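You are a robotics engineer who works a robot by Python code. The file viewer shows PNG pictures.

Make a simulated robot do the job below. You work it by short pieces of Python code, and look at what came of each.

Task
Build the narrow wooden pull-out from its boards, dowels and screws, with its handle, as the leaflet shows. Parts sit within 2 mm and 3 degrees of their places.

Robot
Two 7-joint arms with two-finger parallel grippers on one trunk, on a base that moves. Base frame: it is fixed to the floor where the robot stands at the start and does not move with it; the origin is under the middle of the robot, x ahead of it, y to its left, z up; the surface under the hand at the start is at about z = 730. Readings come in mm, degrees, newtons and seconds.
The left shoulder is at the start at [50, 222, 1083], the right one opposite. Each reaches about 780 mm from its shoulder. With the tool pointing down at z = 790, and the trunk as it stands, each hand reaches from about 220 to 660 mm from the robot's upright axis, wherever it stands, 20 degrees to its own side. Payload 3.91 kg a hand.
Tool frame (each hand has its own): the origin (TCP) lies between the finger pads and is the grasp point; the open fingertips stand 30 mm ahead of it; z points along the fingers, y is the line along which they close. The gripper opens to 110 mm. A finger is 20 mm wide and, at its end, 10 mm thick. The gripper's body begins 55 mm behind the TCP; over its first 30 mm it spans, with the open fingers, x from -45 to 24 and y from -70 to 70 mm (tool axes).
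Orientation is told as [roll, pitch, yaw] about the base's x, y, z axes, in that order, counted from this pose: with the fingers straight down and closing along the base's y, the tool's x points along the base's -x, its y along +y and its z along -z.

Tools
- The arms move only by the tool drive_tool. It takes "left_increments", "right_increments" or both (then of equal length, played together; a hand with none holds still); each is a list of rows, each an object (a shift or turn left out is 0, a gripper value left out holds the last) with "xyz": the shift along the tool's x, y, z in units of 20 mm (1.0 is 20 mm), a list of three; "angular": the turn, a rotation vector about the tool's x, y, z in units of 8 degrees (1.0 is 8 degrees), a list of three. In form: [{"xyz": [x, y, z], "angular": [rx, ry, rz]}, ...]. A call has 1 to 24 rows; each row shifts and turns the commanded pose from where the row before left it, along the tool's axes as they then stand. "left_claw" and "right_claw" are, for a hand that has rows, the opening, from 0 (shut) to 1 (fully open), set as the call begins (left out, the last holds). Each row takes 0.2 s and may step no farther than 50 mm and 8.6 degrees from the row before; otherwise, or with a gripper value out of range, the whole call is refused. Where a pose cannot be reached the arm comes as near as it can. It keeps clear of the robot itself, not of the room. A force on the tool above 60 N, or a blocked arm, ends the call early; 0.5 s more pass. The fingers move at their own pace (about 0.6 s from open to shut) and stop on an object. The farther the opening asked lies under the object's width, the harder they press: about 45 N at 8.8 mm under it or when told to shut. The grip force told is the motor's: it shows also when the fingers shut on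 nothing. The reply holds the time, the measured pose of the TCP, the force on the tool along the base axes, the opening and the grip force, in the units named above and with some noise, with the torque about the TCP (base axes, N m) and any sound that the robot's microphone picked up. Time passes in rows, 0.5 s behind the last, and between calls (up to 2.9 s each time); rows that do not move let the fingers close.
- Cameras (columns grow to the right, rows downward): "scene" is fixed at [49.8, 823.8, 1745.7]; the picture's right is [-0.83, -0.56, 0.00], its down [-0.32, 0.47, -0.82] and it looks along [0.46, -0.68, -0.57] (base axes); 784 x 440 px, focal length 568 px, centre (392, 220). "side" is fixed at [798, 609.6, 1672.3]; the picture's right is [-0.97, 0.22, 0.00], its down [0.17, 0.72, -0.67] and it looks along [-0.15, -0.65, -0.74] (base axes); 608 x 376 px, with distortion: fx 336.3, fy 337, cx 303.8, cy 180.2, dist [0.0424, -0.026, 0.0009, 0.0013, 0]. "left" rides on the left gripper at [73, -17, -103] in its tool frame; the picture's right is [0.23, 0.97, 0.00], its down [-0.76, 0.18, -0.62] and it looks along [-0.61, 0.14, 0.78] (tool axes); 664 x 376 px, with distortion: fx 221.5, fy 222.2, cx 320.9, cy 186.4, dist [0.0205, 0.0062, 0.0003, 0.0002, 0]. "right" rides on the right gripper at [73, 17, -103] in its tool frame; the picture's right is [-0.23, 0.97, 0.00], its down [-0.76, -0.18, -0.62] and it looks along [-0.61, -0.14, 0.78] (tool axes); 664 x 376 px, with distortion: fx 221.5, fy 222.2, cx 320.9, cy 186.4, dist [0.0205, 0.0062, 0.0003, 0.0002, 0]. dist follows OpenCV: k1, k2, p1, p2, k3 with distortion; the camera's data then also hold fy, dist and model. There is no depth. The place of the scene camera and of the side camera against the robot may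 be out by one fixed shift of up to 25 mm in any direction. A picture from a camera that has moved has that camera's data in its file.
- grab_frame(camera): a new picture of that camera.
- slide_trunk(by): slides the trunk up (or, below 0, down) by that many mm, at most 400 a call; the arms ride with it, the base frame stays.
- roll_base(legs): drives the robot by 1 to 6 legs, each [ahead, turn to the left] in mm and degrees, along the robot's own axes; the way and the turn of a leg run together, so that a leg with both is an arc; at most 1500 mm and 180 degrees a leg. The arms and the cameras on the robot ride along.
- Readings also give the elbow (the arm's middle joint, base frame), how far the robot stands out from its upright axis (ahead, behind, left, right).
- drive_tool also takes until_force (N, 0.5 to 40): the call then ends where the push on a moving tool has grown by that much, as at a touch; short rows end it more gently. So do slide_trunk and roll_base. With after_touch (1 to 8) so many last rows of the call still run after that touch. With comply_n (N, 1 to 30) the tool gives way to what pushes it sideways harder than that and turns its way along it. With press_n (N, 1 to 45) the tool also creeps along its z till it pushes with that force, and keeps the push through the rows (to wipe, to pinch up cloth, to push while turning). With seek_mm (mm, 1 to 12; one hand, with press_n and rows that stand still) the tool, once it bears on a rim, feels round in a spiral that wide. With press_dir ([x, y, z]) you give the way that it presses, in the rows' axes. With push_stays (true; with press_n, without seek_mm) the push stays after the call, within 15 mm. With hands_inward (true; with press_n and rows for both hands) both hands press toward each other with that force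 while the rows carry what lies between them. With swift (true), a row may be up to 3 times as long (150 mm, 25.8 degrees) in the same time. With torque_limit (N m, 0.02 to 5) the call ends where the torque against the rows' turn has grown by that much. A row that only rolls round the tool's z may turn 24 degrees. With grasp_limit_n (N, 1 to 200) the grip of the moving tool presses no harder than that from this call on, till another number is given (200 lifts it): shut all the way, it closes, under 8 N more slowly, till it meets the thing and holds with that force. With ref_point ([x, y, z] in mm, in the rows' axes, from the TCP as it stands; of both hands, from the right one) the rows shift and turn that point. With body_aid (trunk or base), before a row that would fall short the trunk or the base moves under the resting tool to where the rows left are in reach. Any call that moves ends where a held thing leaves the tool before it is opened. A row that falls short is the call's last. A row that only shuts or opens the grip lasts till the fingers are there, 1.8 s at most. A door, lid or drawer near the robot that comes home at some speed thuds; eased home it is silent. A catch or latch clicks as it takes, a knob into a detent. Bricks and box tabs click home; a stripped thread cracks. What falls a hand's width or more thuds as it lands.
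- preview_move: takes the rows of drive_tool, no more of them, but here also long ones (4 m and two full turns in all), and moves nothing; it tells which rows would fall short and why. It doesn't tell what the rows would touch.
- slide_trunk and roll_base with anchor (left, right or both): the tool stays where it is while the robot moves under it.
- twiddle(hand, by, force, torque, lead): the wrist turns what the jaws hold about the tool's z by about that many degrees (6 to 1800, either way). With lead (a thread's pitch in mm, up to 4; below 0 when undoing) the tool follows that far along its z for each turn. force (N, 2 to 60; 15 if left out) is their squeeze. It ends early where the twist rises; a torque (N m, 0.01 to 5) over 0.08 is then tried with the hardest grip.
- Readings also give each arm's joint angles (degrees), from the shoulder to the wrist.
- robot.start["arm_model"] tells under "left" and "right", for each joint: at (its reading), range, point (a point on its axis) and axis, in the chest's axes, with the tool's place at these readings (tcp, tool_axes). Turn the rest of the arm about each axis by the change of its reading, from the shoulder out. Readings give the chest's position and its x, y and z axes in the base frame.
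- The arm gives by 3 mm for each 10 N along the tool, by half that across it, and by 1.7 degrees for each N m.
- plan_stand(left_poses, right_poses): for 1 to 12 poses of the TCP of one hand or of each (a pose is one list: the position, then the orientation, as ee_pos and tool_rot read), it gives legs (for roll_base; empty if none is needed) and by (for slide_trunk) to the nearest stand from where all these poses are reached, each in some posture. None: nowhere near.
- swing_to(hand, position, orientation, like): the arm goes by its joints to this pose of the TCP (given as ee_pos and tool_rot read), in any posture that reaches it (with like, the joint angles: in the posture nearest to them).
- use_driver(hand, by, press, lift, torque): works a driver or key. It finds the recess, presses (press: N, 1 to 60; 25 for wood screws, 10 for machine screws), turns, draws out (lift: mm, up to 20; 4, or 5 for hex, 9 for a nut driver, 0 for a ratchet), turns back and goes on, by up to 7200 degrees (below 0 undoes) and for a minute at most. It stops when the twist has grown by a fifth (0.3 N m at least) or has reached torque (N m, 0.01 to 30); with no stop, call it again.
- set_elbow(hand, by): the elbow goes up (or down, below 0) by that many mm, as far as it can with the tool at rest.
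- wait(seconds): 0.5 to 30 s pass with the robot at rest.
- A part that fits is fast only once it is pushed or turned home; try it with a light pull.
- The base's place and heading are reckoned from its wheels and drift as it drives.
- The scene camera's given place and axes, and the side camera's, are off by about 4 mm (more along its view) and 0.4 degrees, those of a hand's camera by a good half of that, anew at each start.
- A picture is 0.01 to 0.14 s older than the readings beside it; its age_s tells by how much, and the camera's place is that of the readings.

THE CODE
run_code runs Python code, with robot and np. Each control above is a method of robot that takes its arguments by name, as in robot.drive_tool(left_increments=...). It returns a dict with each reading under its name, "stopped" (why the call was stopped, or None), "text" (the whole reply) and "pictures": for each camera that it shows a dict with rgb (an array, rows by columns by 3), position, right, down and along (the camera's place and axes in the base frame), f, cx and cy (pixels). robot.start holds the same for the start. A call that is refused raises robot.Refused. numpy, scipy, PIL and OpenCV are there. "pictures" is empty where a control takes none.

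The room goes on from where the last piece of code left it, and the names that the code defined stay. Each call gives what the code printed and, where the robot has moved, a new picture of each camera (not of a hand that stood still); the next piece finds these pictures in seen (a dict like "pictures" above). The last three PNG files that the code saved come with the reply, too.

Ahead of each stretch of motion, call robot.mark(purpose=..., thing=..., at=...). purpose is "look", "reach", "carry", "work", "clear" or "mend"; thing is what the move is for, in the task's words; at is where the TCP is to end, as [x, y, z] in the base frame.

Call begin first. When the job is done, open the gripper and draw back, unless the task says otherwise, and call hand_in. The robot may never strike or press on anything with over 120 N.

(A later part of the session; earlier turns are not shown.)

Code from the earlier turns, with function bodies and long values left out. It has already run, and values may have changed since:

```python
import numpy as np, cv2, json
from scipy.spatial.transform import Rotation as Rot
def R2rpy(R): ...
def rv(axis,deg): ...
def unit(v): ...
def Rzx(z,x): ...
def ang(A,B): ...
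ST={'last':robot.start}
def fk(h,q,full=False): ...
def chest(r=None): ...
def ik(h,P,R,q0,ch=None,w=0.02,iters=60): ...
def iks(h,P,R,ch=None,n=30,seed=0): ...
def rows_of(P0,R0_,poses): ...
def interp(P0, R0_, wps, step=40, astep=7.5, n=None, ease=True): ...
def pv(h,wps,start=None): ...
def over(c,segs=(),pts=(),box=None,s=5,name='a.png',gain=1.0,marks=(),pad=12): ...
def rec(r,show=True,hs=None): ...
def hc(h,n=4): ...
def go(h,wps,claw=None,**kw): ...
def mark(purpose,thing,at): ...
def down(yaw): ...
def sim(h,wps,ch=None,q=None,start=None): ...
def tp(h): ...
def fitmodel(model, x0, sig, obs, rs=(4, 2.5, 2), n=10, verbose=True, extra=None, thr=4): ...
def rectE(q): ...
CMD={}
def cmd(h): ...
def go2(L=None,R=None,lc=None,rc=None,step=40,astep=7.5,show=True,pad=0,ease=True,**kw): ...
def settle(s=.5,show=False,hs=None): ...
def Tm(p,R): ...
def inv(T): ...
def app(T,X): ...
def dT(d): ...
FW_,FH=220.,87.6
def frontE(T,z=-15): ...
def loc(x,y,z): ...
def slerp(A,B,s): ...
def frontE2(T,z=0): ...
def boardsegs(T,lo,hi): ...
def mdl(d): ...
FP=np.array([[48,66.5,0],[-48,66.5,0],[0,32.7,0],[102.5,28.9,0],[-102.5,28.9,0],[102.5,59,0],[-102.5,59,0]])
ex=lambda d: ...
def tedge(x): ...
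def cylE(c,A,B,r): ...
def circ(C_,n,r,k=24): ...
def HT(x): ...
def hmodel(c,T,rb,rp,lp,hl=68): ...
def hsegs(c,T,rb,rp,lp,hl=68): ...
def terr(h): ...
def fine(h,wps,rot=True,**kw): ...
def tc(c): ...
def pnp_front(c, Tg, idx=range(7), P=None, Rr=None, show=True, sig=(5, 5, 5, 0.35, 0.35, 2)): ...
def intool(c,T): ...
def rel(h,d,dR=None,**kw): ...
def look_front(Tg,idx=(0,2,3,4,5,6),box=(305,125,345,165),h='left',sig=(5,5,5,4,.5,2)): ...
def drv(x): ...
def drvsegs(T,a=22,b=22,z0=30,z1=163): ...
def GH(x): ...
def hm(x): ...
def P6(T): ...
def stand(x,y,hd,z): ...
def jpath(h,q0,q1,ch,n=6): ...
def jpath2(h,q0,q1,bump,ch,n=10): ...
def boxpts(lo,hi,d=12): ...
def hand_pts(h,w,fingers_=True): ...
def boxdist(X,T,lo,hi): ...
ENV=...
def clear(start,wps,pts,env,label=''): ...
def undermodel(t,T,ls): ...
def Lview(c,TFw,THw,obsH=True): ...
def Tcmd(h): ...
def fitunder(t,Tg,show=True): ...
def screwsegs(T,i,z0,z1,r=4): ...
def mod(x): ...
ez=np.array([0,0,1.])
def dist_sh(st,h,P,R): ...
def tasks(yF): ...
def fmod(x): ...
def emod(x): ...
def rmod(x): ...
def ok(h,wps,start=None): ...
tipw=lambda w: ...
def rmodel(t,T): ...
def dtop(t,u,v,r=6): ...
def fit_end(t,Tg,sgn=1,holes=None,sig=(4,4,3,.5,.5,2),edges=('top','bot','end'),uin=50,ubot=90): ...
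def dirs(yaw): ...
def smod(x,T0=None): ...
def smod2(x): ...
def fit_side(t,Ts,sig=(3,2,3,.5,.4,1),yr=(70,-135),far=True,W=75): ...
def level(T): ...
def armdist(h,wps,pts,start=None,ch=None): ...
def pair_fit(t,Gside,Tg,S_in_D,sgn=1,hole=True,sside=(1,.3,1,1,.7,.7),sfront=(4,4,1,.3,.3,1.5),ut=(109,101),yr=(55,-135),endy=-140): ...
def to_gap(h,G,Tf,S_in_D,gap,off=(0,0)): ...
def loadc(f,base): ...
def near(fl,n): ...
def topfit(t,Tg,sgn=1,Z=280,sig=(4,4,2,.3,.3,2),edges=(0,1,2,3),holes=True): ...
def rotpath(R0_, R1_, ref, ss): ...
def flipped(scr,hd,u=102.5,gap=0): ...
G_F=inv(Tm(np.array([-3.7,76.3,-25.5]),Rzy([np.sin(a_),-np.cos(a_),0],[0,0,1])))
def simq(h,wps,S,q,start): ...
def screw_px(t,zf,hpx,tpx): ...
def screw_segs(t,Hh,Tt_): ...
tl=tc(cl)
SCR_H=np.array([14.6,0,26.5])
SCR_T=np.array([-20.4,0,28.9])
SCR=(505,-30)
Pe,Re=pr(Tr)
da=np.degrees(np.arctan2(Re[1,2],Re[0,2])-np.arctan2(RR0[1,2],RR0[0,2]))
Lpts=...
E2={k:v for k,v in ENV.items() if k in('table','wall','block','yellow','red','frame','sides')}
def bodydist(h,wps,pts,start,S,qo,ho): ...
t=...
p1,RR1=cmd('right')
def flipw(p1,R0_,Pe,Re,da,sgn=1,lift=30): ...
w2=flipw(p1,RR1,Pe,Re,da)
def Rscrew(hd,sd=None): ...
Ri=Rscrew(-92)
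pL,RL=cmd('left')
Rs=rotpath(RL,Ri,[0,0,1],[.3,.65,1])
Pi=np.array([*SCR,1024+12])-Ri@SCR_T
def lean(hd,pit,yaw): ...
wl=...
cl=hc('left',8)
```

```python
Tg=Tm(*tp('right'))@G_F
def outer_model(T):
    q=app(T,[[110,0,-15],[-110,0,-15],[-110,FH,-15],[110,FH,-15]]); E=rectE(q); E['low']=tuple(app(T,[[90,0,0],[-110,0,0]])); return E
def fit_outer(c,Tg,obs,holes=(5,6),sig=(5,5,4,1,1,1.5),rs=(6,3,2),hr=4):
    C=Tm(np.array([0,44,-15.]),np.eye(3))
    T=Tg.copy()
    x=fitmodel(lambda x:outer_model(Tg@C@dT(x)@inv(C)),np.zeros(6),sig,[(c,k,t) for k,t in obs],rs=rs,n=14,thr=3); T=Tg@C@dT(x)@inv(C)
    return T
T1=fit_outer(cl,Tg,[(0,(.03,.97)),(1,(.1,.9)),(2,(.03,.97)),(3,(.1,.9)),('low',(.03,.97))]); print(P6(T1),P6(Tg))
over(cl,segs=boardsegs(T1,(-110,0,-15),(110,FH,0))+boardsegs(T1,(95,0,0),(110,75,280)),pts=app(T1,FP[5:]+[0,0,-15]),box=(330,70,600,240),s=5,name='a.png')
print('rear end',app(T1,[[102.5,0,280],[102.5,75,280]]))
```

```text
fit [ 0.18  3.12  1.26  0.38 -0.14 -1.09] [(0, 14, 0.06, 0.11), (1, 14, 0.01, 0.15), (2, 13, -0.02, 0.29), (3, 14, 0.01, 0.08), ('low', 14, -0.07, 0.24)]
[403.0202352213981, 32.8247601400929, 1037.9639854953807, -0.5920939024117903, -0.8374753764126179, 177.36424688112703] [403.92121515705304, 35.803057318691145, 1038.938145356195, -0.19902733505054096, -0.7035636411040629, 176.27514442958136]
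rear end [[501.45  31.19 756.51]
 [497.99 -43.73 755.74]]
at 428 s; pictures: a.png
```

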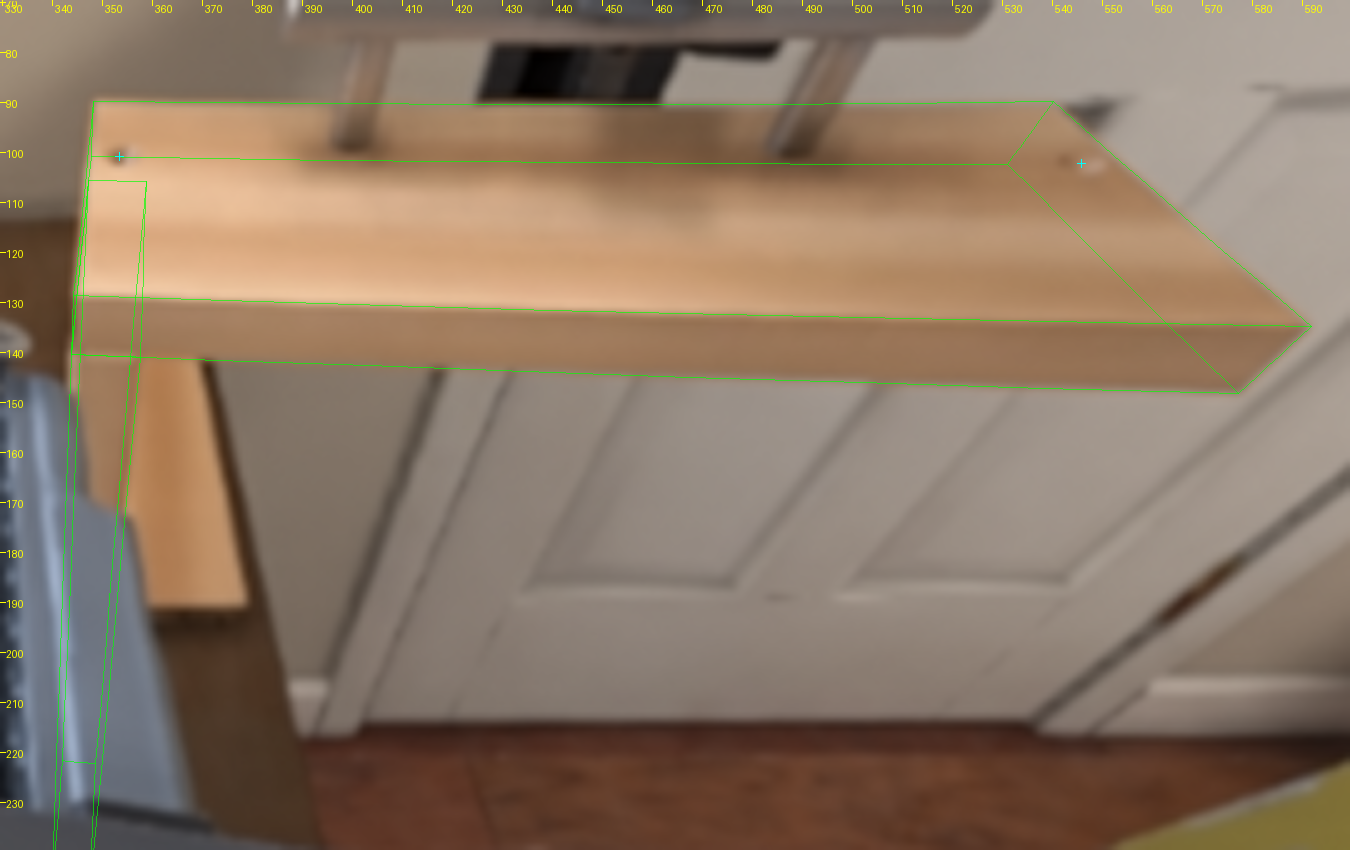

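```python
Z=T1[:3,2]; corr=Rot.from_rotvec(np.cross(Z,-ez)*.6).as_matrix(); p,R=cmd('right')
w=[(p+[0,0,-20],corr@R)]; assert ok('right',w)
r=go('right',w,step=12)
r=go('right',[(p+[0,0,-35],corr@R)],step=1.6,ease=False,until_force=4)
settle(.6,True,['right']); print(ST['last']['right_mean force'])
cl=hc('left',8); Tg=T1.copy(); Tg[2,3]=1009.5
T1=fit_outer(cl,Tg,[(0,(.03,.97)),(1,(.1,.9)),(2,(.03,.97)),(3,(.1,.9)),('low',(.03,.97))]); print(P6(T1))
over(cl,segs=boardsegs(T1,(-110,0,-15),(110,FH,0))+boardsegs(T1,(95,0,0),(110,75,280)),pts=app(T1,FP[5:]+[0,0,-15]),box=(330,70,600,240),s=5,name='a.png')
```

```text
t=431.0 stopped=None
  R p=[ 396.7  -40.5 1043.6] rpy=[-90.    0.2 160.9] F=[-0.8, -0.3, -6.2] T=[-0.12, 0.28, 0.0] w=50.4 g=44.5 q=[74, 10, -104, 77, 11, 42, -30] el=[97, -353, 1145]
  | stops so far: 1
  err right [1.21 0.72 0.86] 0.47
t=433.7 stopped=stopped in row 10 (right hand): the force on the tool changed by as much as was asked; the commanded pose now lies on the row's line, as far along as the tool got
  R p=[ 395.3  -40.7 1034.5] rpy=[-90.1   0.7 160.9] F=[-1.5, 0.0, 1.0] T=[-0.16, 0.06, -0.03] w=50.4 g=45.2 q=[73, 10, -104, 76, 11, 42, -31] el=[94, -350, 1135]
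  | stops so far: 1 | stopped in row 10 (right hand): the force on the tool changed by as much as was asked; the commanded pose now lies on the row's line, as far along as the tool got
  err right [ 2.57  0.9  -4.98] 0.35
t=434.5 stopped=None
  R p=[ 395.2  -40.7 1034.4] rpy=[-90.1   0.7 160.9] F=[-1.8, 0.0, -0.1] T=[-0.13, -0.01, -0.02] w=50.4 g=45.0 q=[73, 10, -104, 76, 11, 42, -32] el=[94, -350, 1135]
  | stops so far: 1
[-1.68, -0.53, 0.67]
fit [ 1.19 -0.07  1.07 -0.47  1.53 -0.15] [(0, 14, 0.08, 0.11), (1, 14, 0.01, 0.17), (2, 13, 0.03, 0.47), (3, 14, 0.01, 0.16), ('low', 14, -0.1, 0.15)]
[404.4760212675583, 32.71874675352565, 1008.0472474352591, -0.11906071834350669, 0.6972016025811428, 177.50766041161697]
at 435 s; pictures: scene, right, side, a.png
```

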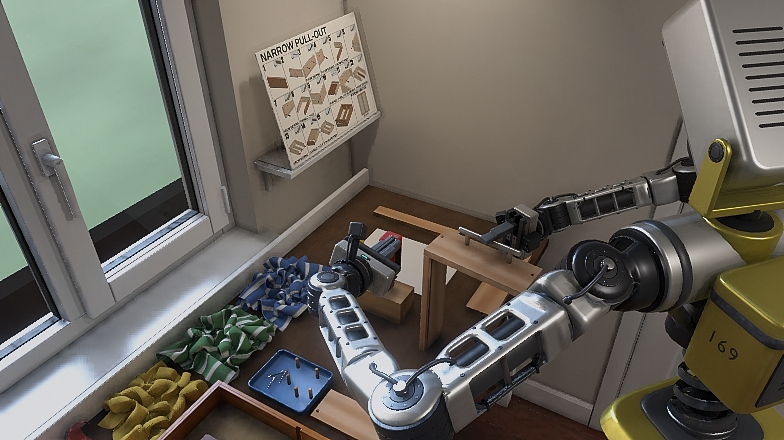

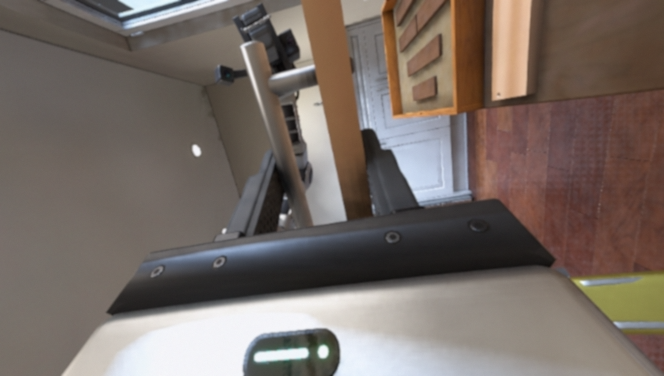

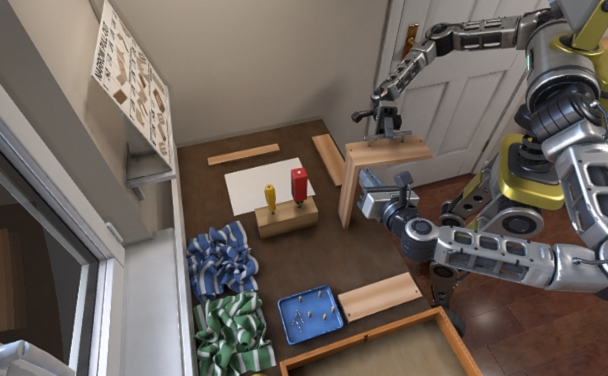

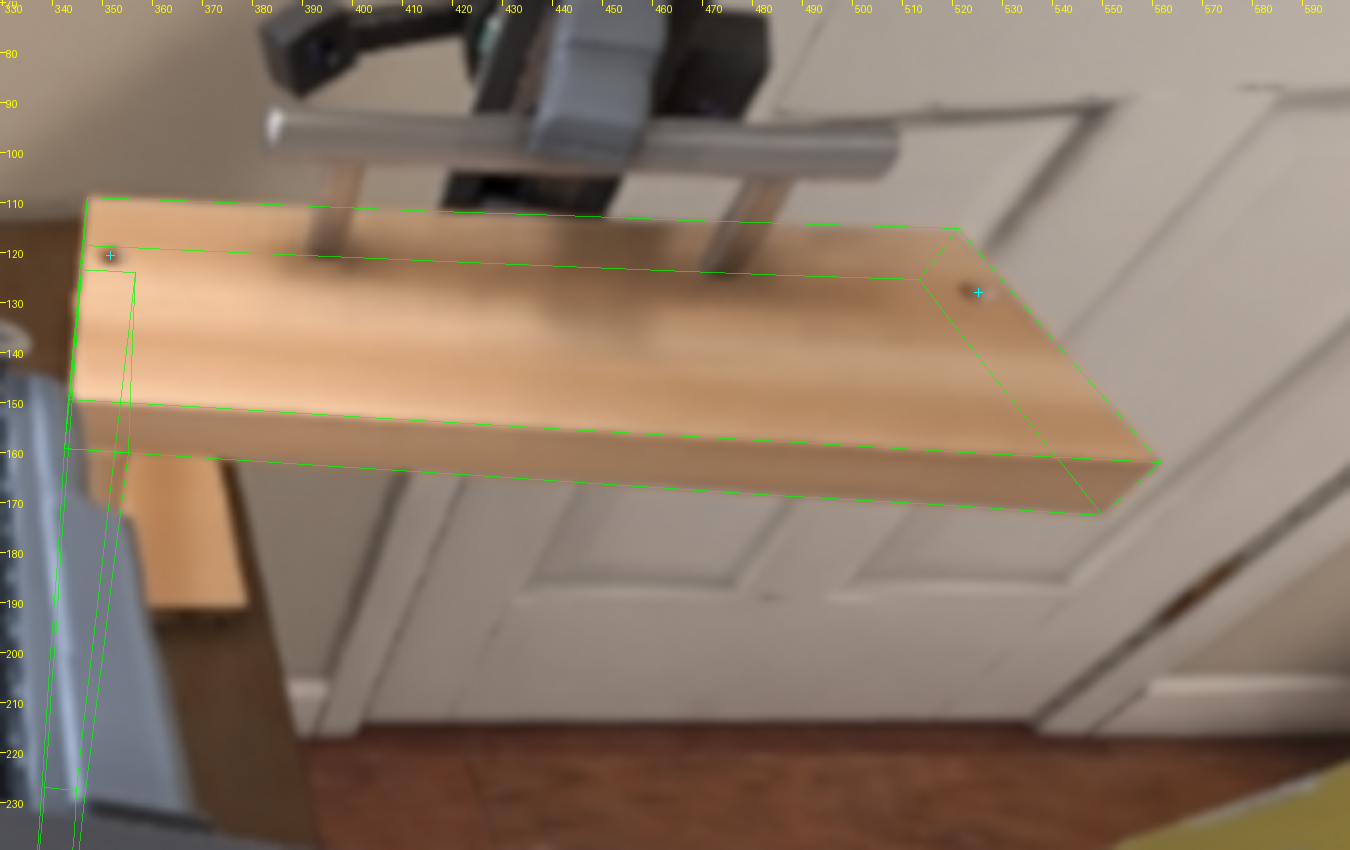

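```python
TFl=T1.copy(); Hs=app(TFl,FP[5]+[0,0,-15]); print(Hs)
Ri=Rscrew(-90); Pi=Hs-Ri@SCR_T
CMD.pop('left',None)
w=[(Pi+[24,12,22],Ri)]; assert ok('left',w+[(Pi+[0,0,6],Ri),(Pi-[0,0,11],Ri)])
mark('carry','wood screw into its hole in the front',Pi-[0,0,9])
r=go('left',w,step=30)
cl=hc('left',10); tl=tc(cl); Tg=intool(cl,TFl)
over(tl,segs=boardsegs(Tg,(-110,0,-15),(110,FH,0)),pts=app(Tg,FP[5:]+[0,0,-15]),box=(310,100,620,260),s=5,name='a.png')
```

```text
[ 504.12  -30.81 1024.17]
PV left left hand would fall short: row 1, 2, 3 (row 1: joint 3, 5 at its end (1 is at the shoulder); short by 79.0 mm and 9.0 degrees; another posture of the arm reaches the last pose; with body_aid the robot looks for a place from which the rows are in reach)
Traceback (most recent call last):
  File "code163", line 4, in <module>
    w=[(Pi+[24,12,22],Ri)]; assert ok('left',w+[(Pi+[0,0,6],Ri),(Pi-[0,0,11],Ri)])
                                   ~~^^^^^^^^^^^^^^^^^^^^^^^^^^^^^^^^^^^^^^^^^^^^^
AssertionError
at 437 s; pictures: scene, side
```

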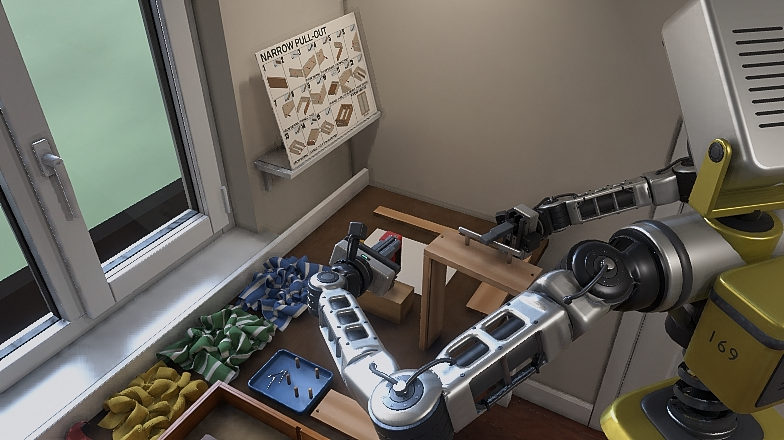

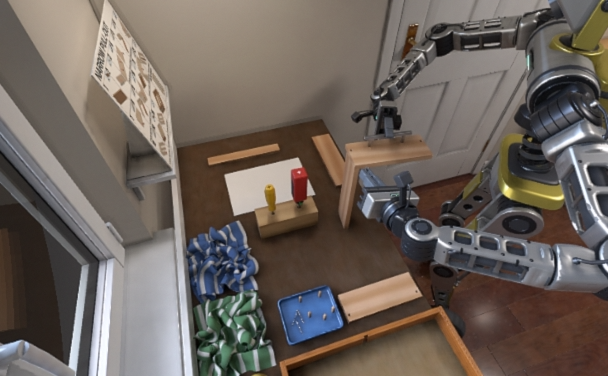

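```python
def family(h,P,R,ch=None,n=150):
    out=[];seen_=set()
    for m,q,e in iks(h,P,R,ch,n):
        k=(tuple(np.round(e/25).astype(int)),q[5]>0,round(q[2]/60))
        if k in seen_: continue
        seen_.add(k); out.append((q,e,m))
    out.sort(key=lambda x:(x[0][5]>0,x[1][2]))
    for q,e,m in out: print('  ',q.round().astype(int),e.round(),round(m))
print('target'); family('left',Pi,Ri)
print('now'); family('left',*tp('left'),n=80)
```

```text
target
   [  4  16  27 106  93 -79 118] [244. 247. 949.] 36
   [  19   -4   46  106   74 -104  115] [242. 127. 953.] 11
   [  23   -8   50  106   70 -110  113] [246. 102. 962.] 5
   [  24   -9   52  106   69 -111  113] [247.  96. 965.] 4
   [  26  -10   53  106   67 -113  112] [248.  87. 969.] 2
   [ -3  32  16 106 108 -62 114] [263. 324. 980.] 38
   [ -5  42  10 106 118 -52 110] [ 278.  359. 1009.] 38
   [ -7  59  -2 106 142 -39  94] [ 312.  401. 1073.] 22
   [ -7  60  -3 106 144 -38  92] [ 315.  403. 1079.] 20
   [ -6  64  -7 106 151 -36  87] [ 322.  408. 1094.] 13
   [ -5  68 -11 106 160 -34  80] [ 332.  411. 1113.] 4
   [  32   82  -60  106 -162  -34   49] [ 367.  407. 1185.] 2
   [  57   83  -87  106 -155  -35   43] [ 374.  403. 1199.] 9
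   [  80   82 -113  106 -148  -37   39] [ 380.  398. 1212.] 16
   [  90   81 -125  106 -145  -38   36] [ 384.  394. 1219.] 19
   [ 105   79 -142  106 -139  -40   32] [ 390.  387. 1233.] 5
   [ -62  107   20  106 -129  -45   25] [ 402.  370. 1257.] 4
   [ -57  112   11  106 -121  -49   20] [ 411.  351. 1277.] 9
   [ 108    6  145  106  -67 -113   16] [ 413.   62. 1305.] 2
   [ -55  125   -1  106 -108  -61   13] [ 426.  302. 1312.] 11
   [ -55  130   -4  106 -104  -66   12] [ 430.  281. 1322.] 11
   [-59 145 -14 106 -92 -82  10] [ 436.  208. 1339.] 2
   [  9   8  33 106 -93  88 -62] [240. 203. 944.] 27
   [  7  12  30 106 -90  84 -62] [242. 225. 945.] 31
   [  15    0   41  106 -101   99  -63] [240. 154. 947.] 16
   [  3  18  26 106 -85  77 -62] [246. 259. 952.] 38
   [  20   -5   46  106 -106  105  -65] [243. 122. 955.] 10
   [  22   -7   49  106 -109  109  -66] [245. 106. 961.] 6
   [  1  24  22 106 -80  70 -63] [252. 288. 961.] 38
   [  25   -9   52  106 -112  112  -67] [247.  92. 966.] 3
   [ -2  31  17 106 -73  62 -65] [262. 321. 979.] 38
   [ -6  45   8 106 -58  49 -73] [ 285.  371. 1022.] 38
   [ -7  51   4 106 -50  44 -77] [ 296.  386. 1043.] 38
   [ -7  55   1 106 -44  41 -82] [ 305.  395. 1060.] 38
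   [ -7  61  -4 106 -33  37 -90] [ 318.  405. 1085.] 38
   [ -6  65  -8 106 -27  35 -95] [ 325.  409. 1099.] 38
   [  -3   70  -15  106  -14   33 -105] [ 337.  413. 1124.] 38
   [   0   74  -21  106   -6   33 -111] [ 345.  413. 1140.] 38
   [  10   78  -35  106    6   33 -121] [ 356.  412. 1162.] 38
   [  13   79  -39  106    9   33 -123] [ 358.  411. 1167.] 38
   [  38   82  -67  106   20   34 -132] [ 369.  406. 1188.] 38
   [  62   83  -93  106   27   35 -138] [ 375.  402. 1202.] 34
   [  87   82 -121  106   34   37 -143] [ 383.  395. 1217.] 26
   [ 103   79 -140  106   40   39 -148] [ 389.  388. 1231.] 7
   [ 106   79 -143  106   41   40 -149] [ 391.  386. 1234.] 4
   [ -61  107   19  106   52   45 -156] [ 403.  368. 1260.] 5
   [ -60  108   17  106   53   46 -157] [ 404.  365. 1263.] 6
   [ -55  120    3  106   67   57 -165] [ 421.  322. 1300.] 7
   [ 108    6  145  106  113  113 -164] [ 413.   62. 1305.] 2
now
   [  11   21   54  105   93 -106  112] [282. 258. 965.] 9
   [  16   17   57  105   88 -112  112] [293. 229. 966.] 3
   [ 168  141 -136  105  113  -79  106] [ 251.  375. 1008.] 2
   [-29  52  42 105 130 -64  96] [ 248.  435. 1071.] 34
   [-41  59  44 105 143 -56  87] [ 252.  458. 1116.] 21
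   [ 131  117 -134  105  150  -53   81] [ 256.  466. 1140.] 13
   [-58  66  50 105 157 -51  75] [ 261.  471. 1164.] 7
   [-60  67  52 105 159 -50  74] [ 263.  472. 1170.] 5
   [ 116  112 -127  105  162  -50   72] [ 265.  473. 1178.] 2
   [  46  106  -77  105 -161  -50   42] [ 300.  457. 1279.] 3
   [  36  107  -70  105 -157  -51   38] [ 306.  451. 1291.] 7
   [  23  109  -61  105 -150  -53   33] [ 314.  441. 1308.] 14
   [  18  110  -58  105 -148  -54   31] [ 318.  437. 1314.] 16
   [ 121   25  129  105  -88 -112    2] [ 428.  168. 1354.] 3
   [ 126   28  131  105  -93 -107    2] [ 423.  193. 1368.] 8
   [ 145   44  138  105 -109  -84    6] [ 392.  294. 1389.] 9
   [ 14  19  56 105 -89 109 -68] [288. 242. 965.] 6
   [ 11  21  54 105 -87 106 -68] [282. 258. 965.] 9
   [ 16  17  57 105 -92 112 -68] [293. 229. 966.] 3
   [  2  27  49 105 -79  95 -69] [267. 306. 974.] 20
   [-12  38  44 105 -67  79 -74] [ 252.  374. 1007.] 36
   [ 167  140 -137  105  -65   78  -75] [ 251.  380. 1012.] 3
   [ 159  134 -138  105  -57   70  -79] [ 248.  412. 1042.] 9
   [ 157  133 -138  105  -56   69  -80] [ 247.  416. 1047.] 9
   [ 150  127 -138  105  -48   63  -85] [ 248.  438. 1076.] 9
   [ 146  125 -138  105  -45   60  -88] [ 249.  445. 1089.] 9
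   [-45  61  45 105 -34  55 -96] [ 254.  462. 1128.] 21
   [ -60   67   51  105  -21   50 -106] [ 263.  472. 1169.] 6
   [ 104  109 -120  105  -10   49 -115] [ 271.  474. 1201.] 27
   [  53  106  -82  105   15   49 -136] [ 296.  460. 1270.] 36
   [ 160   55  138  105   58   71 -167] [ 365.  358. 1376.] 5
   [ -25  129  -42  105   63   75 -170] [ 374.  338. 1383.] 2
at 437 s; pictures: none, as the robot has not moved
```

```python
qn=np.array(ST['last']['left_joint angles']); Ph=Pi+[24,30,35]
E3={'front':(TFl,(-110,0,-51),(110,FH,0)),'side':(TFl,(95,0,0),(110,75,280)),'Rhand':(Tm(*tp('right')),(-47,-70,-200),(98,70,30)),'red':ENV['red'],'yellow':ENV['yellow'],'table':ENV['table']}
for q0 in([-7,55,1,106,136,-41,98],[-5,42,10,106,118,-52,110],[-7,62,-5,106,146,-37,90]):
    q1,e,a,J=ik('left',Ph,Ri,q0); print(q1.round(),e.round(1),J[3].round())
    path=jpath('left',qn,q1,chest(),12); print([p_.round().astype(int).tolist() for p_,_ in path[::2]],[round(float(np.degrees(np.arcsin(R_[2,2])))) for _,R_ in path[::2]])
    clear(tp('left'),path,hand_pts('left',3),E3,'')
```

```text
[ -9.  60.   8. 103. 140. -46. 100.] 0.0 [ 312.  407. 1081.]
[[531, 136, 1107], [533, 97, 1121], [522, 42, 1123], [504, -5, 1118], [498, -24, 1110], [514, -2, 1095]] [-15, -22, -24, -20, -12, -6]
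  clear  {'front': (10, [528, 27, 1082]), 'side': (54, [514, -2, 1095]), 'Rhand': (-8, [498, -24, 1110])}
[ -4.  46.  15. 103. 122. -56. 112.] 0.0 [ 294.  371. 1028.]
[[529, 130, 1110], [526, 78, 1128], [505, 13, 1133], [483, -36, 1133], [482, -50, 1129], [510, -14, 1105]] [-16, -25, -26, -21, -13, -5]
  clear  {'front': (10, [528, 27, 1082]), 'side': (56, [513, -6, 1100]), 'Rhand': (-6, [504, -22, 1110])}
[-10.  66.   4. 103. 152. -42.  92.] 0.0 [ 322.  418. 1111.]
[[531, 139, 1105], [536, 107, 1119], [528, 57, 1120], [514, 13, 1114], [507, -8, 1105], [517, 4, 1092]] [-15, -21, -22, -19, -12, -6]
  clear  {'front': (10, [528, 27, 1082]), 'side': (56, [517, 4, 1092]), 'Rhand': (5, [507, -8, 1105])}
at 437 s; pictures: none, as the robot has not moved
```

```python
for Pm in(np.array([535,85,1090.]),np.array([538,65,1090.])):
  for q0 in([-20,55,25,103,138,-50,96],[-20,48,30,103,128,-58,100]):
    q1,e,a,J=ik('left',Pm,Ri,q0); print(q1.round(),e.round(1),J[3].round())
    path=jpath('left',qn,q1,chest(),12); print([p_.round().astype(int).tolist() for p_,_ in path[::2]])
    clear(tp('left'),path,hand_pts('left',3),E3,''); sim('left',[(Ph,Ri),(Pi,Ri)],q=q1,start=(Pm,Ri))
import inspect; print(R2rpy(Ri))
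```

```text
[-19.  58.  23. 101. 142. -56. 100.] 0.0 [ 288.  423. 1083.]
[[530, 137, 1110], [531, 97, 1130], [517, 42, 1134], [501, 3, 1132], [501, -1, 1124], [522, 42, 1105]]
  clear  {'front': (26, [529, 64, 1097]), 'Rhand': (12, [498, -5, 1129])}
  sim left q [ -7.  55.   1. 106. 135. -41.  99.] err 0.0 minmargin 23 elbow [ 303.  394. 1057.] y 394.0 415.0 zmin 1057.0
[-14.  52.  25. 101. 133. -61. 106.] 0.0 [ 282.  406. 1055.]
[[530, 134, 1112], [528, 88, 1134], [510, 29, 1141], [492, -11, 1141], [495, -13, 1134], [521, 37, 1110]]
  clear  {'front': (27, [529, 66, 1098]), 'Rhand': (12, [495, -13, 1134])}
  sim left q [ -7.  47.   6. 106. 125. -47. 106.] err 0.0 minmargin 33 elbow [ 289.  377. 1030.] y 377.0 398.0 zmin 1030.0
[-15.  59.  18. 101. 141. -53. 100.] 0.0 [ 300.  416. 1083.]
[[531, 137, 1109], [533, 99, 1128], [521, 44, 1132], [506, 2, 1129], [505, -8, 1122], [524, 28, 1104]]
  clear  {'front': (23, [535, 56, 1094]), 'Rhand': (9, [505, -8, 1122])}
  sim left q [ -7.  54.   1. 106. 135. -41.  99.] err 0.0 minmargin 24 elbow [ 303.  393. 1057.] y 393.0 411.0 zmin 1057.0
[-11.  53.  20. 101. 132. -58. 107.] 0.0 [ 293.  399. 1055.]
[[530, 134, 1111], [530, 89, 1132], [514, 30, 1138], [497, -13, 1138], [498, -20, 1132], [523, 22, 1110]]
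  clear  {'front': (23, [535, 56, 1094]), 'Rhand': (7, [501, -16, 1129])}
  sim left q [ -7.  47.   6. 106. 125. -47. 106.] err 0.0 minmargin 33 elbow [ 289.  377. 1030.] y 377.0 394.0 zmin 1030.0
[-0.   86.08 90.  ]
at 437 s; pictures: none, as the robot has not moved
```

```python
TRh=Tm(*tp('right'))
def handboxes(T,h,w):
    s=1 if h=='right' else -1
    return {h+'_fing':(T,(-10,-w/2-19,-55),(10,w/2+19,30)),h+'_body':(T,(-47,-70,-230),(30,70,-55)),h+'_cam':(T,(30,17*s-24,-160),(98,17*s+24,-88))}
E3={'front':(TFl,(-110,0,-15),(110,FH,0)),'handle':(TFl,(-67,60,-51),(67,73,-15)),'side':(TFl,(95,0,0),(110,75,280)),'red':ENV['red'],'yellow':ENV['yellow'],'table':ENV['table'],**handboxes(TRh,'right',51)}
Pm=np.array([545,95,1092.]); q1,e,a,J=ik('left',Pm,Ri,[-20,58,24,101,141,-56,100]); print(q1.round(),e.round(1),J[3].round(),ik('left',*tp('left'),qn)[3][3])
path=jpath('left',qn,q1,chest(),12); print([p_.round().astype(int).tolist() for p_,_ in path[::2]])
clear(tp('left'),path,hand_pts('left',3),E3,''); sim('left',[(Ph,Ri),(Pi,Ri)],q=q1,start=(Pm,Ri))
print([ (chest()[1]@fk('left',qn+(q1-qn)*s,True)[2][3]+chest()[0]).round().tolist() for s in(.25,.5,.75)])
```

```text
[-18.  59.  23.  98. 143. -59. 100.] 0.0 [ 292.  422. 1084.] [ 264.08  472.35 1174.48]
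[[531, 138, 1110], [534, 101, 1132], [523, 47, 1138], [509, 9, 1136], [512, 6, 1128], [533, 52, 1107]]
  clear  {'handle': (59, [512, 6, 1128])}
  sim left q [ -7.  54.   1. 106. 135. -42.  99.] err 0.0 minmargin 23 elbow [ 303.  393. 1056.] y 393.0 418.0 zmin 1056.0
[[317.0, 452.0, 1234.0], [367.0, 412.0, 1215.0], [364.0, 397.0, 1143.0]]
at 437 s; pictures: none, as the robot has not moved
```

```python
r=rec(robot.swing_to(hand='left',position=[float(v) for v in Pm],orientation=[float(v) for v in R2rpy(Ri)],like=[float(v) for v in q1])); CMD.pop('left',None)
w=[(Pi+[24,12,22],Ri)]; assert ok('left',w+[(Pi+[0,0,6],Ri),(Pi-[0,0,11],Ri)])
r=go('left',w,step=28)
cl=hc('left',10); tl=tc(cl); Tg=intool(cl,TFl)
over(tl,segs=boardsegs(Tg,(-110,0,-15),(110,FH,0)),pts=app(Tg,FP[5:]+[0,0,-15]),box=(310,100,620,260),s=5,name='a.png')
```

```text
Traceback (most recent call last):
  File "code168", line 1, in <module>
    r=rec(robot.swing_to(hand='left',position=[float(v) for v in Pm],orientation=[float(v) for v in R2rpy(Ri)],like=[float(v) for v in q1])); CMD.pop('left',None)
          ~~~~~~~~~~~~~~^^^^^^^^^^^^^^^^^^^^^^^^^^^^^^^^^^^^^^^^^^^^^^^^^^^^^^^^^^^^^^^^^^^^^^^^^^^^^^^^^^^^^^^^^^^^^^^^^^^^^^^^^^^^^^^^^^^
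Refused: it found no way there; nothing moved
at 439 s; pictures: scene, side
```

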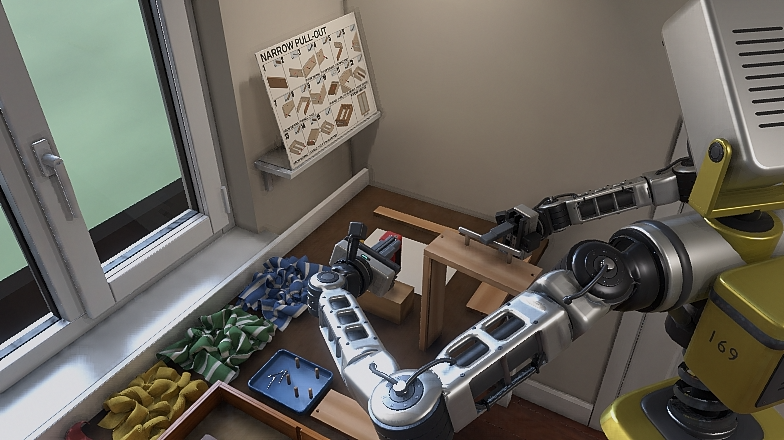

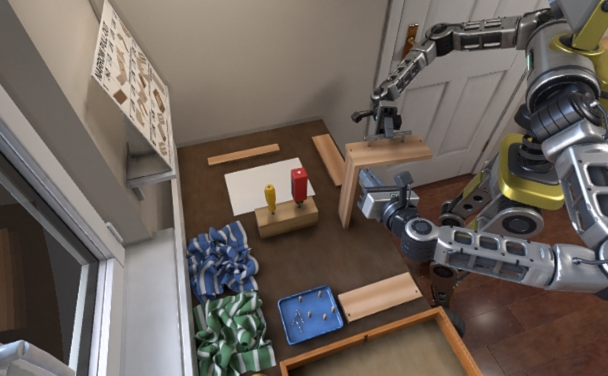

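```python
def pvf(h,wps,step=40,astep=7.5,start=None):
    P0,R0_=start or cmd(h); n=None
    rows=rows_of(P0,R0_,interp(P0,R0_,wps,step,astep))
    if len(rows)>24: return 'too many rows %d'%len(rows)
    return robot.preview_move(**{h+'_increments':rows})['text']
CMD.pop('left',None)
for nm,w in {
 'dip55':[(np.array([545,50,1095.]),lean(-80,55,88)),(np.array([530,15,1085.]),lean(-88,65,90)),(Pi+[24,12,22],Ri),(Pi,Ri)],
 'dip40':[(np.array([560,60,1080.]),lean(-75,40,88)),(np.array([535,15,1075.]),lean(-88,55,90)),(Pi+[24,12,22],Ri),(Pi,Ri)],
 'far':[(np.array([620,90,1100.]),lean(-70,60,95)),(np.array([580,10,1110.]),lean(-85,70,92)),(Pi+[24,12,22],Ri),(Pi,Ri)],
 'high':[(np.array([560,70,1190.]),lean(-80,75,90)),(np.array([535,0,1170.]),lean(-88,80,90)),(Pi+[24,12,22],Ri),(Pi,Ri)],
 'direct':[(Pi+[24,12,22],Ri),(Pi,Ri)]}.items():
    print(nm,pvf('left',w)); sim('left',w)
```

```text
dip55 every row is in reach
  sim left q [ -5.  68. -12. 106. 161. -34.  79.] err 0.0 minmargin 2 elbow [ 332.  412. 1114.] y 412.0 470.0 zmin 1114.0
dip40 every row is in reach
  sim left q [ -5.  68. -12. 106. 161. -34.  79.] err 0.0 minmargin 2 elbow [ 332.  412. 1114.] y 408.0 471.0 zmin 1114.0
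far left hand would fall short: row 8 (row 8: joint 5 at its end (1 is at the shoulder); short by 7.0 mm and 2.0 degrees; another posture of the arm reaches the last pose; with body_aid the robot looks for a place from which the rows are in reach)
  sim left q [ -5.  68. -12. 106. 161. -34.  79.] err 0.0 minmargin 2 elbow [ 332.  412. 1114.] y 401.0 468.0 zmin 1114.0
high left hand would fall short: row 6, 7, 8, 9 (row 6: joint 5 at its end (1 is at the shoulder); short by 10.0 mm and 1.0 degrees; another posture of the arm reaches the last pose; with body_aid the robot looks for a place from which the rows are in reach)
  sim left q [ -5.  68. -11. 106. 160. -34.  80.] err 0.0 minmargin 2 elbow [ 331.  411. 1112.] y 411.0 470.0 zmin 1112.0
direct left hand would fall short: row 2, 3, 4, 5 (row 2: joint 3, 5 at its end (1 is at the shoulder); short by 11.0 mm and 1.0 degrees; another posture of the arm reaches the last pose; with body_aid the robot looks for a place from which the rows are in reach)
  sim left q [ 125.   95. -145.  118.  162.  -22.   88.] err 37.1 minmargin 2 elbow [ 335.  439. 1207.] y 439.0 464.0 zmin 1164.0
at 442 s; pictures: scene, side
```

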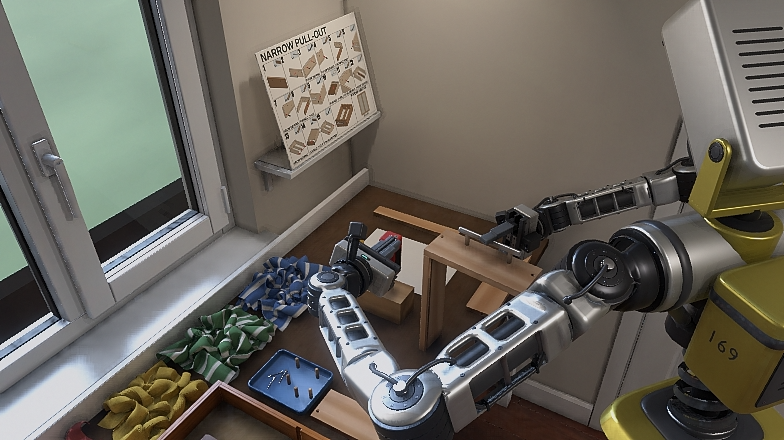

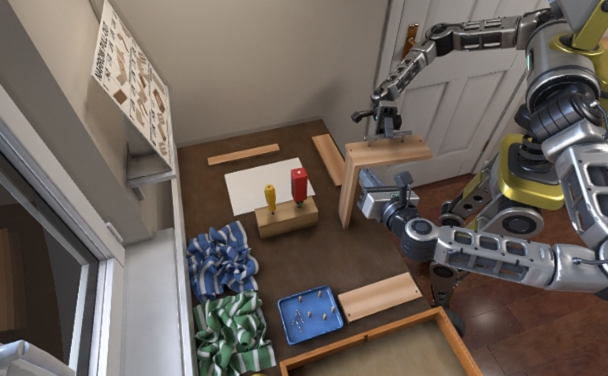

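```python
w=[(np.array([545,50,1095.]),lean(-80,55,88)),(np.array([532,15,1090.]),lean(-88,65,90)),(Pi+[24,12,22],Ri)]
hp=np.vstack([hand_pts('left',3),[SCR_T]]); clear(cmd('left'),w,hp,E3,'')
t=pvf('left',w+[(Pi+[0,0,6],Ri),(Pi-[0,0,11],Ri)],step=30,astep=6); print(t); assert t=='every row is in reach'
r=go('left',w,step=30,astep=6)
cl=hc('left',10); tl=tc(cl); Tg=intool(cl,TFl)
over(tl,segs=boardsegs(Tg,(-110,0,-15),(110,FH,0)),pts=app(Tg,FP[5:]+[0,0,-15]),box=(310,100,620,260),s=5,name='a.png')
```

```text
clear  {'front': (27, [528, 9, 1068]), 'handle': (49, [528, 9, 1068]), 'side': (40, [528, 9, 1068])}
left hand would fall short: row 10 (row 10: joint 5 at its end (1 is at the shoulder); short by 5.0 mm and 4.0 degrees; another posture of the arm reaches the last pose; with body_aid the robot looks for a place from which the rows are in reach)
Traceback (most recent call last):
  File "code170", line 3, in <module>
    t=pvf('left',w+[(Pi+[0,0,6],Ri),(Pi-[0,0,11],Ri)],step=30,astep=6); print(t); assert t=='every row is in reach'
                                                                                         ^^^^^^^^^^^^^^^^^^^^^^^^^^
AssertionError
at 444 s; pictures: scene, side
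```

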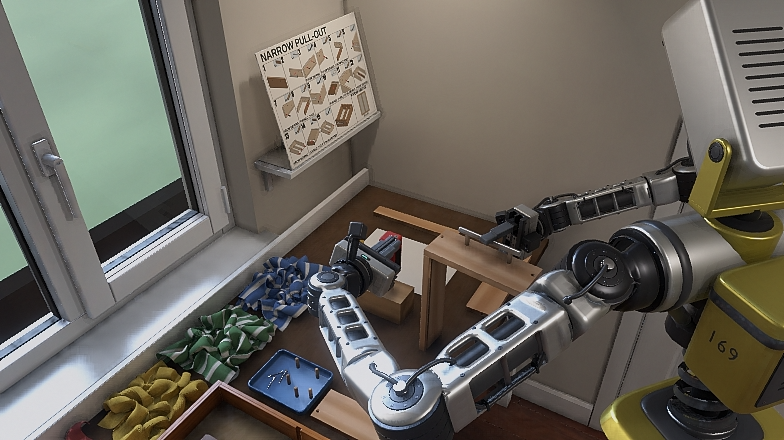

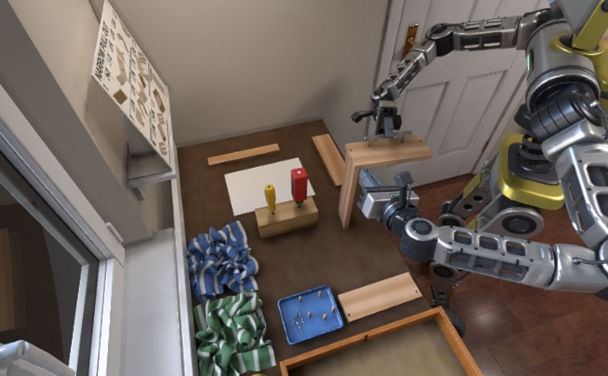

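```python
t=pvf('left',w[:2],step=30,astep=6); print(t); assert t=='every row is in reach'
r=go('left',w[:2],step=30,astep=6)
r=rec(robot.set_elbow(hand='left',by=-150),hs=['left'])
t=pvf('left',w[2:]+[(Pi+[0,0,6],Ri),(Pi-[0,0,11],Ri)],step=30,astep=6); print(t); assert t=='every row is in reach'
r=go('left',w[2:],step=30,astep=6)
cl=hc('left',10); tl=tc(cl); Tg=intool(cl,TFl)
over(tl,segs=boardsegs(Tg,(-110,0,-15),(110,FH,0)),pts=app(Tg,FP[5:]+[0,0,-15]),box=(310,100,620,260),s=5,name='a.png')
```

```text
every row is in reach
t=448.5 stopped=None
  L p=[ 529.1   13.5 1091.5] rpy=[-4.  65.  87.7] F=[-0.3, 0.7, -0.2] T=[-0.03, 0.01, 0.01] w=2.8 g=19.1 q=[97, 88, -108, 110, 146, -31, 110] el=[358, 415, 1224]
  | stops so far: 1
  err left [ 2.86  1.51 -1.46] 0.21
t=452.0 stopped=None
  L p=[ 505.1  -25.3 1101.1] rpy=[-7.1 65.3 77. ] F=[0.2, 1.2, 1.1] T=[-0.01, 0.02, -0.03] w=2.8 g=19.2 q=[30, 75, -31, 110, 123, -43, 125] el=[379, 391, 1164]
  | left hand out of reach, approached as far as the arm can: row 1 | stops so far: 1
every row is in reach
t=453.5 stopped=None
  L p=[ 524.2    8.6 1068.3] rpy=[ 2.  85.8 91.8] F=[-1.0, 0.2, -0.3] T=[0.02, -0.04, 0.02] w=2.8 g=18.6 q=[-3, 47, 10, 103, 123, -53, 110] el=[300, 369, 1032]
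  | stops so far: 1
  err left [3.94 0.05 0.23] 0.35
at 454 s; pictures: scene, left, side, a.png
```

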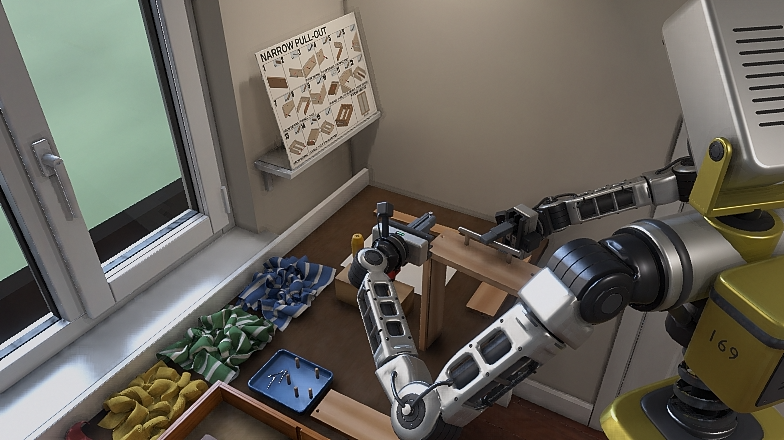

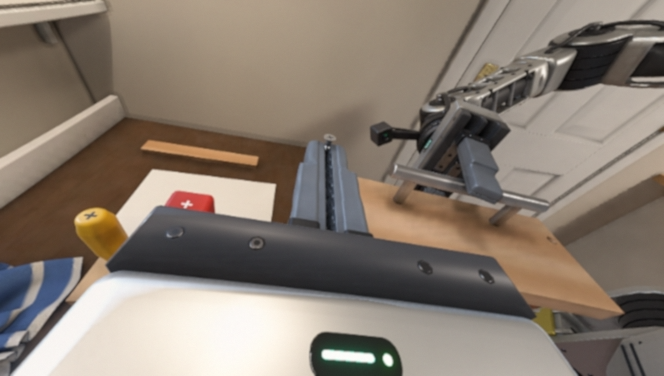

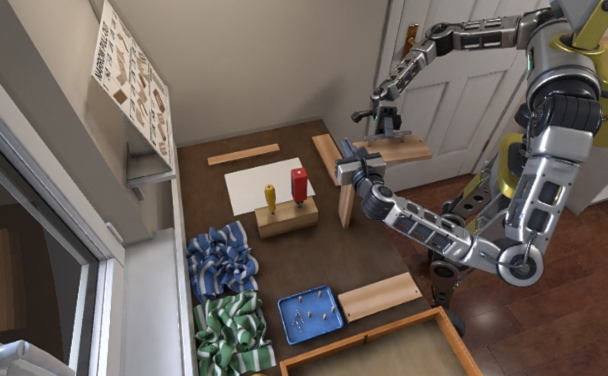

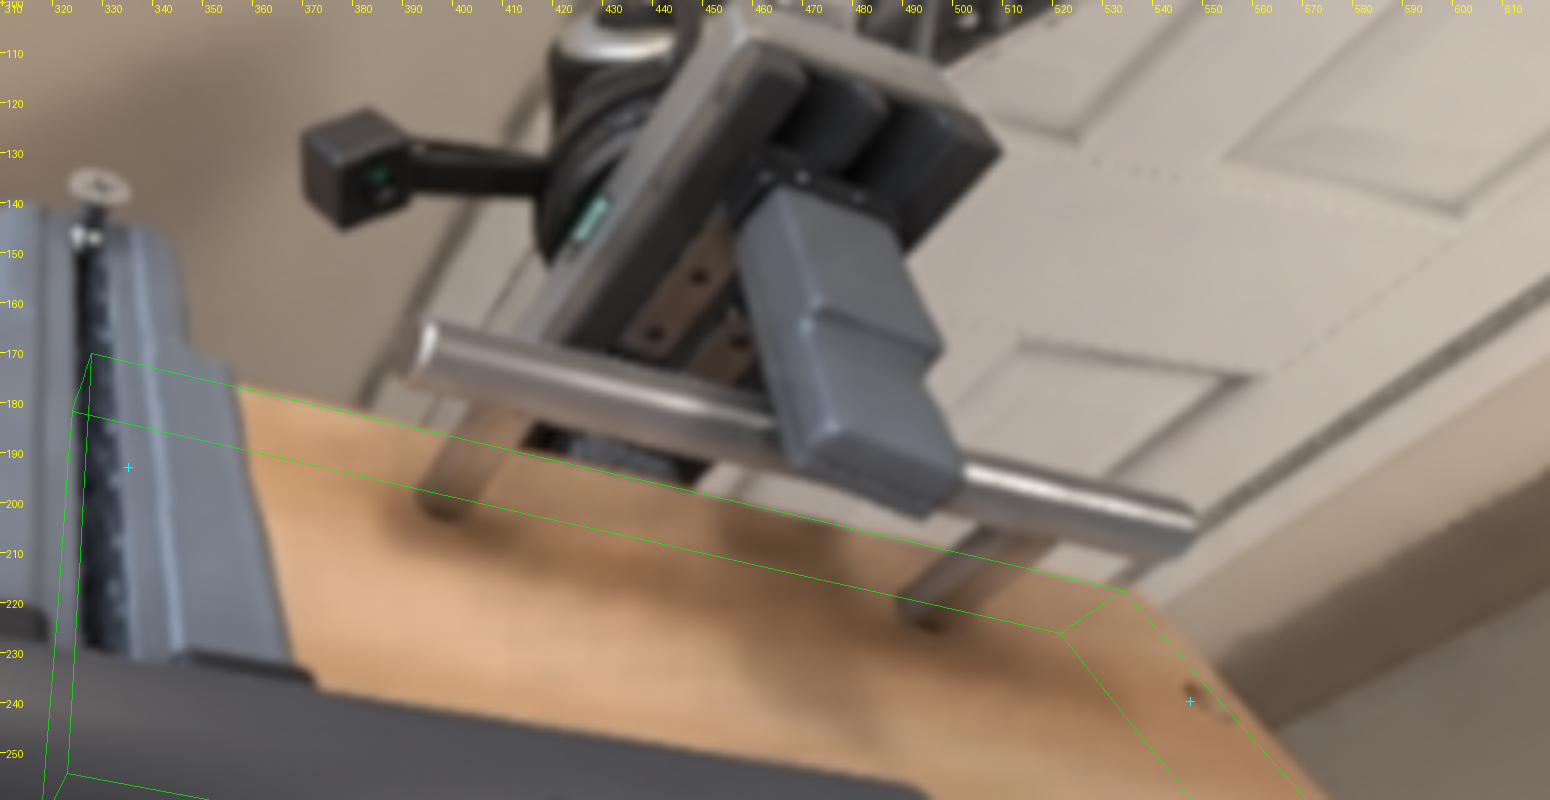

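```python
def omodel(t,T):
    E=outer_model(T)
    for k,u in(('p',48),('q',-48)): E[k+'0'],E[k+'1']=cylE(t,app(T,[u,66.3,-17]),app(T,[u,66.3,-33]),5)
    E['b0'],E['b1']=cylE(t,app(T,[62,66.3,-45]),app(T,[15,66.3,-45]),6)
    return E
def fit_o(t,Tg,obs,sig=(4,4,3,.6,.6,1),rs=(5,3,2),hu=102.5,extra=None):
    C=Tm(np.array([hu,59.1,-15.]),np.eye(3)); f=lambda x:Tg@C@dT(x)@inv(C)
    x=fitmodel(lambda x:omodel(t,f(x)),np.zeros(6),sig,[(t,k,tt) for k,tt in obs],rs=rs,n=12,thr=3,extra=(lambda x:extra(f(x))) if extra else None); return f(x)
obs=[(2,(.02,.12)),(2,(.35,.45)),(2,(.77,.85)),(1,(.1,.9)),(0,(.78,.97)),('low',(.82,.97)),('p0',(.05,.6)),('p1',(.05,.6)),('q0',(.05,.6)),('q1',(.05,.6)),('b0',(.05,.9)),('b1',(.05,.9))]
Tt=fit_o(tl,Tg,obs); hT=app(Tt,FP[5]+[0,0,-15]); print(hT,hT-SCR_T,'hole axis in tool',Tt[:3,2],unit(SCR_T-SCR_H))
over(tl,segs=[list(v) for v in omodel(tl,Tt).values()],pts=app(Tt,FP[5:]+[0,0,-15]),box=(310,110,630,330),s=5,name='a.png')
over(tl,segs=screw_segs(tl,SCR_H,SCR_T),box=(315,125,345,155),s=20,name='b.png')
```

```text
fit [-3.58  0.99 -0.44  0.58 -0.07  0.28] [(2, 9, 0.31, 0.64), (2, 12, -0.11, 0.55), (2, 12, -0.12, 0.08), (1, 12, -0.11, 0.22), (0, 12, 0.0, 0.06), ('low', 12, -0.11, 0.71), ('p0', 12, -0.25, 0.03), ('p1', 12, 0.08, 0.09), ('q0', 12, -0.01, 0.09), ('q1', 12, 0.33, 0.07), ('b0', 12, -0.19, 0.53), ('b1', 12, -0.14, 0.46)]
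[-40.65  23.34  43.35] [-20.25  23.34  14.45] hole axis in tool [-1.   -0.01  0.06] [-1.    0.    0.07]
at 454 s; pictures: a.png, b.png
```

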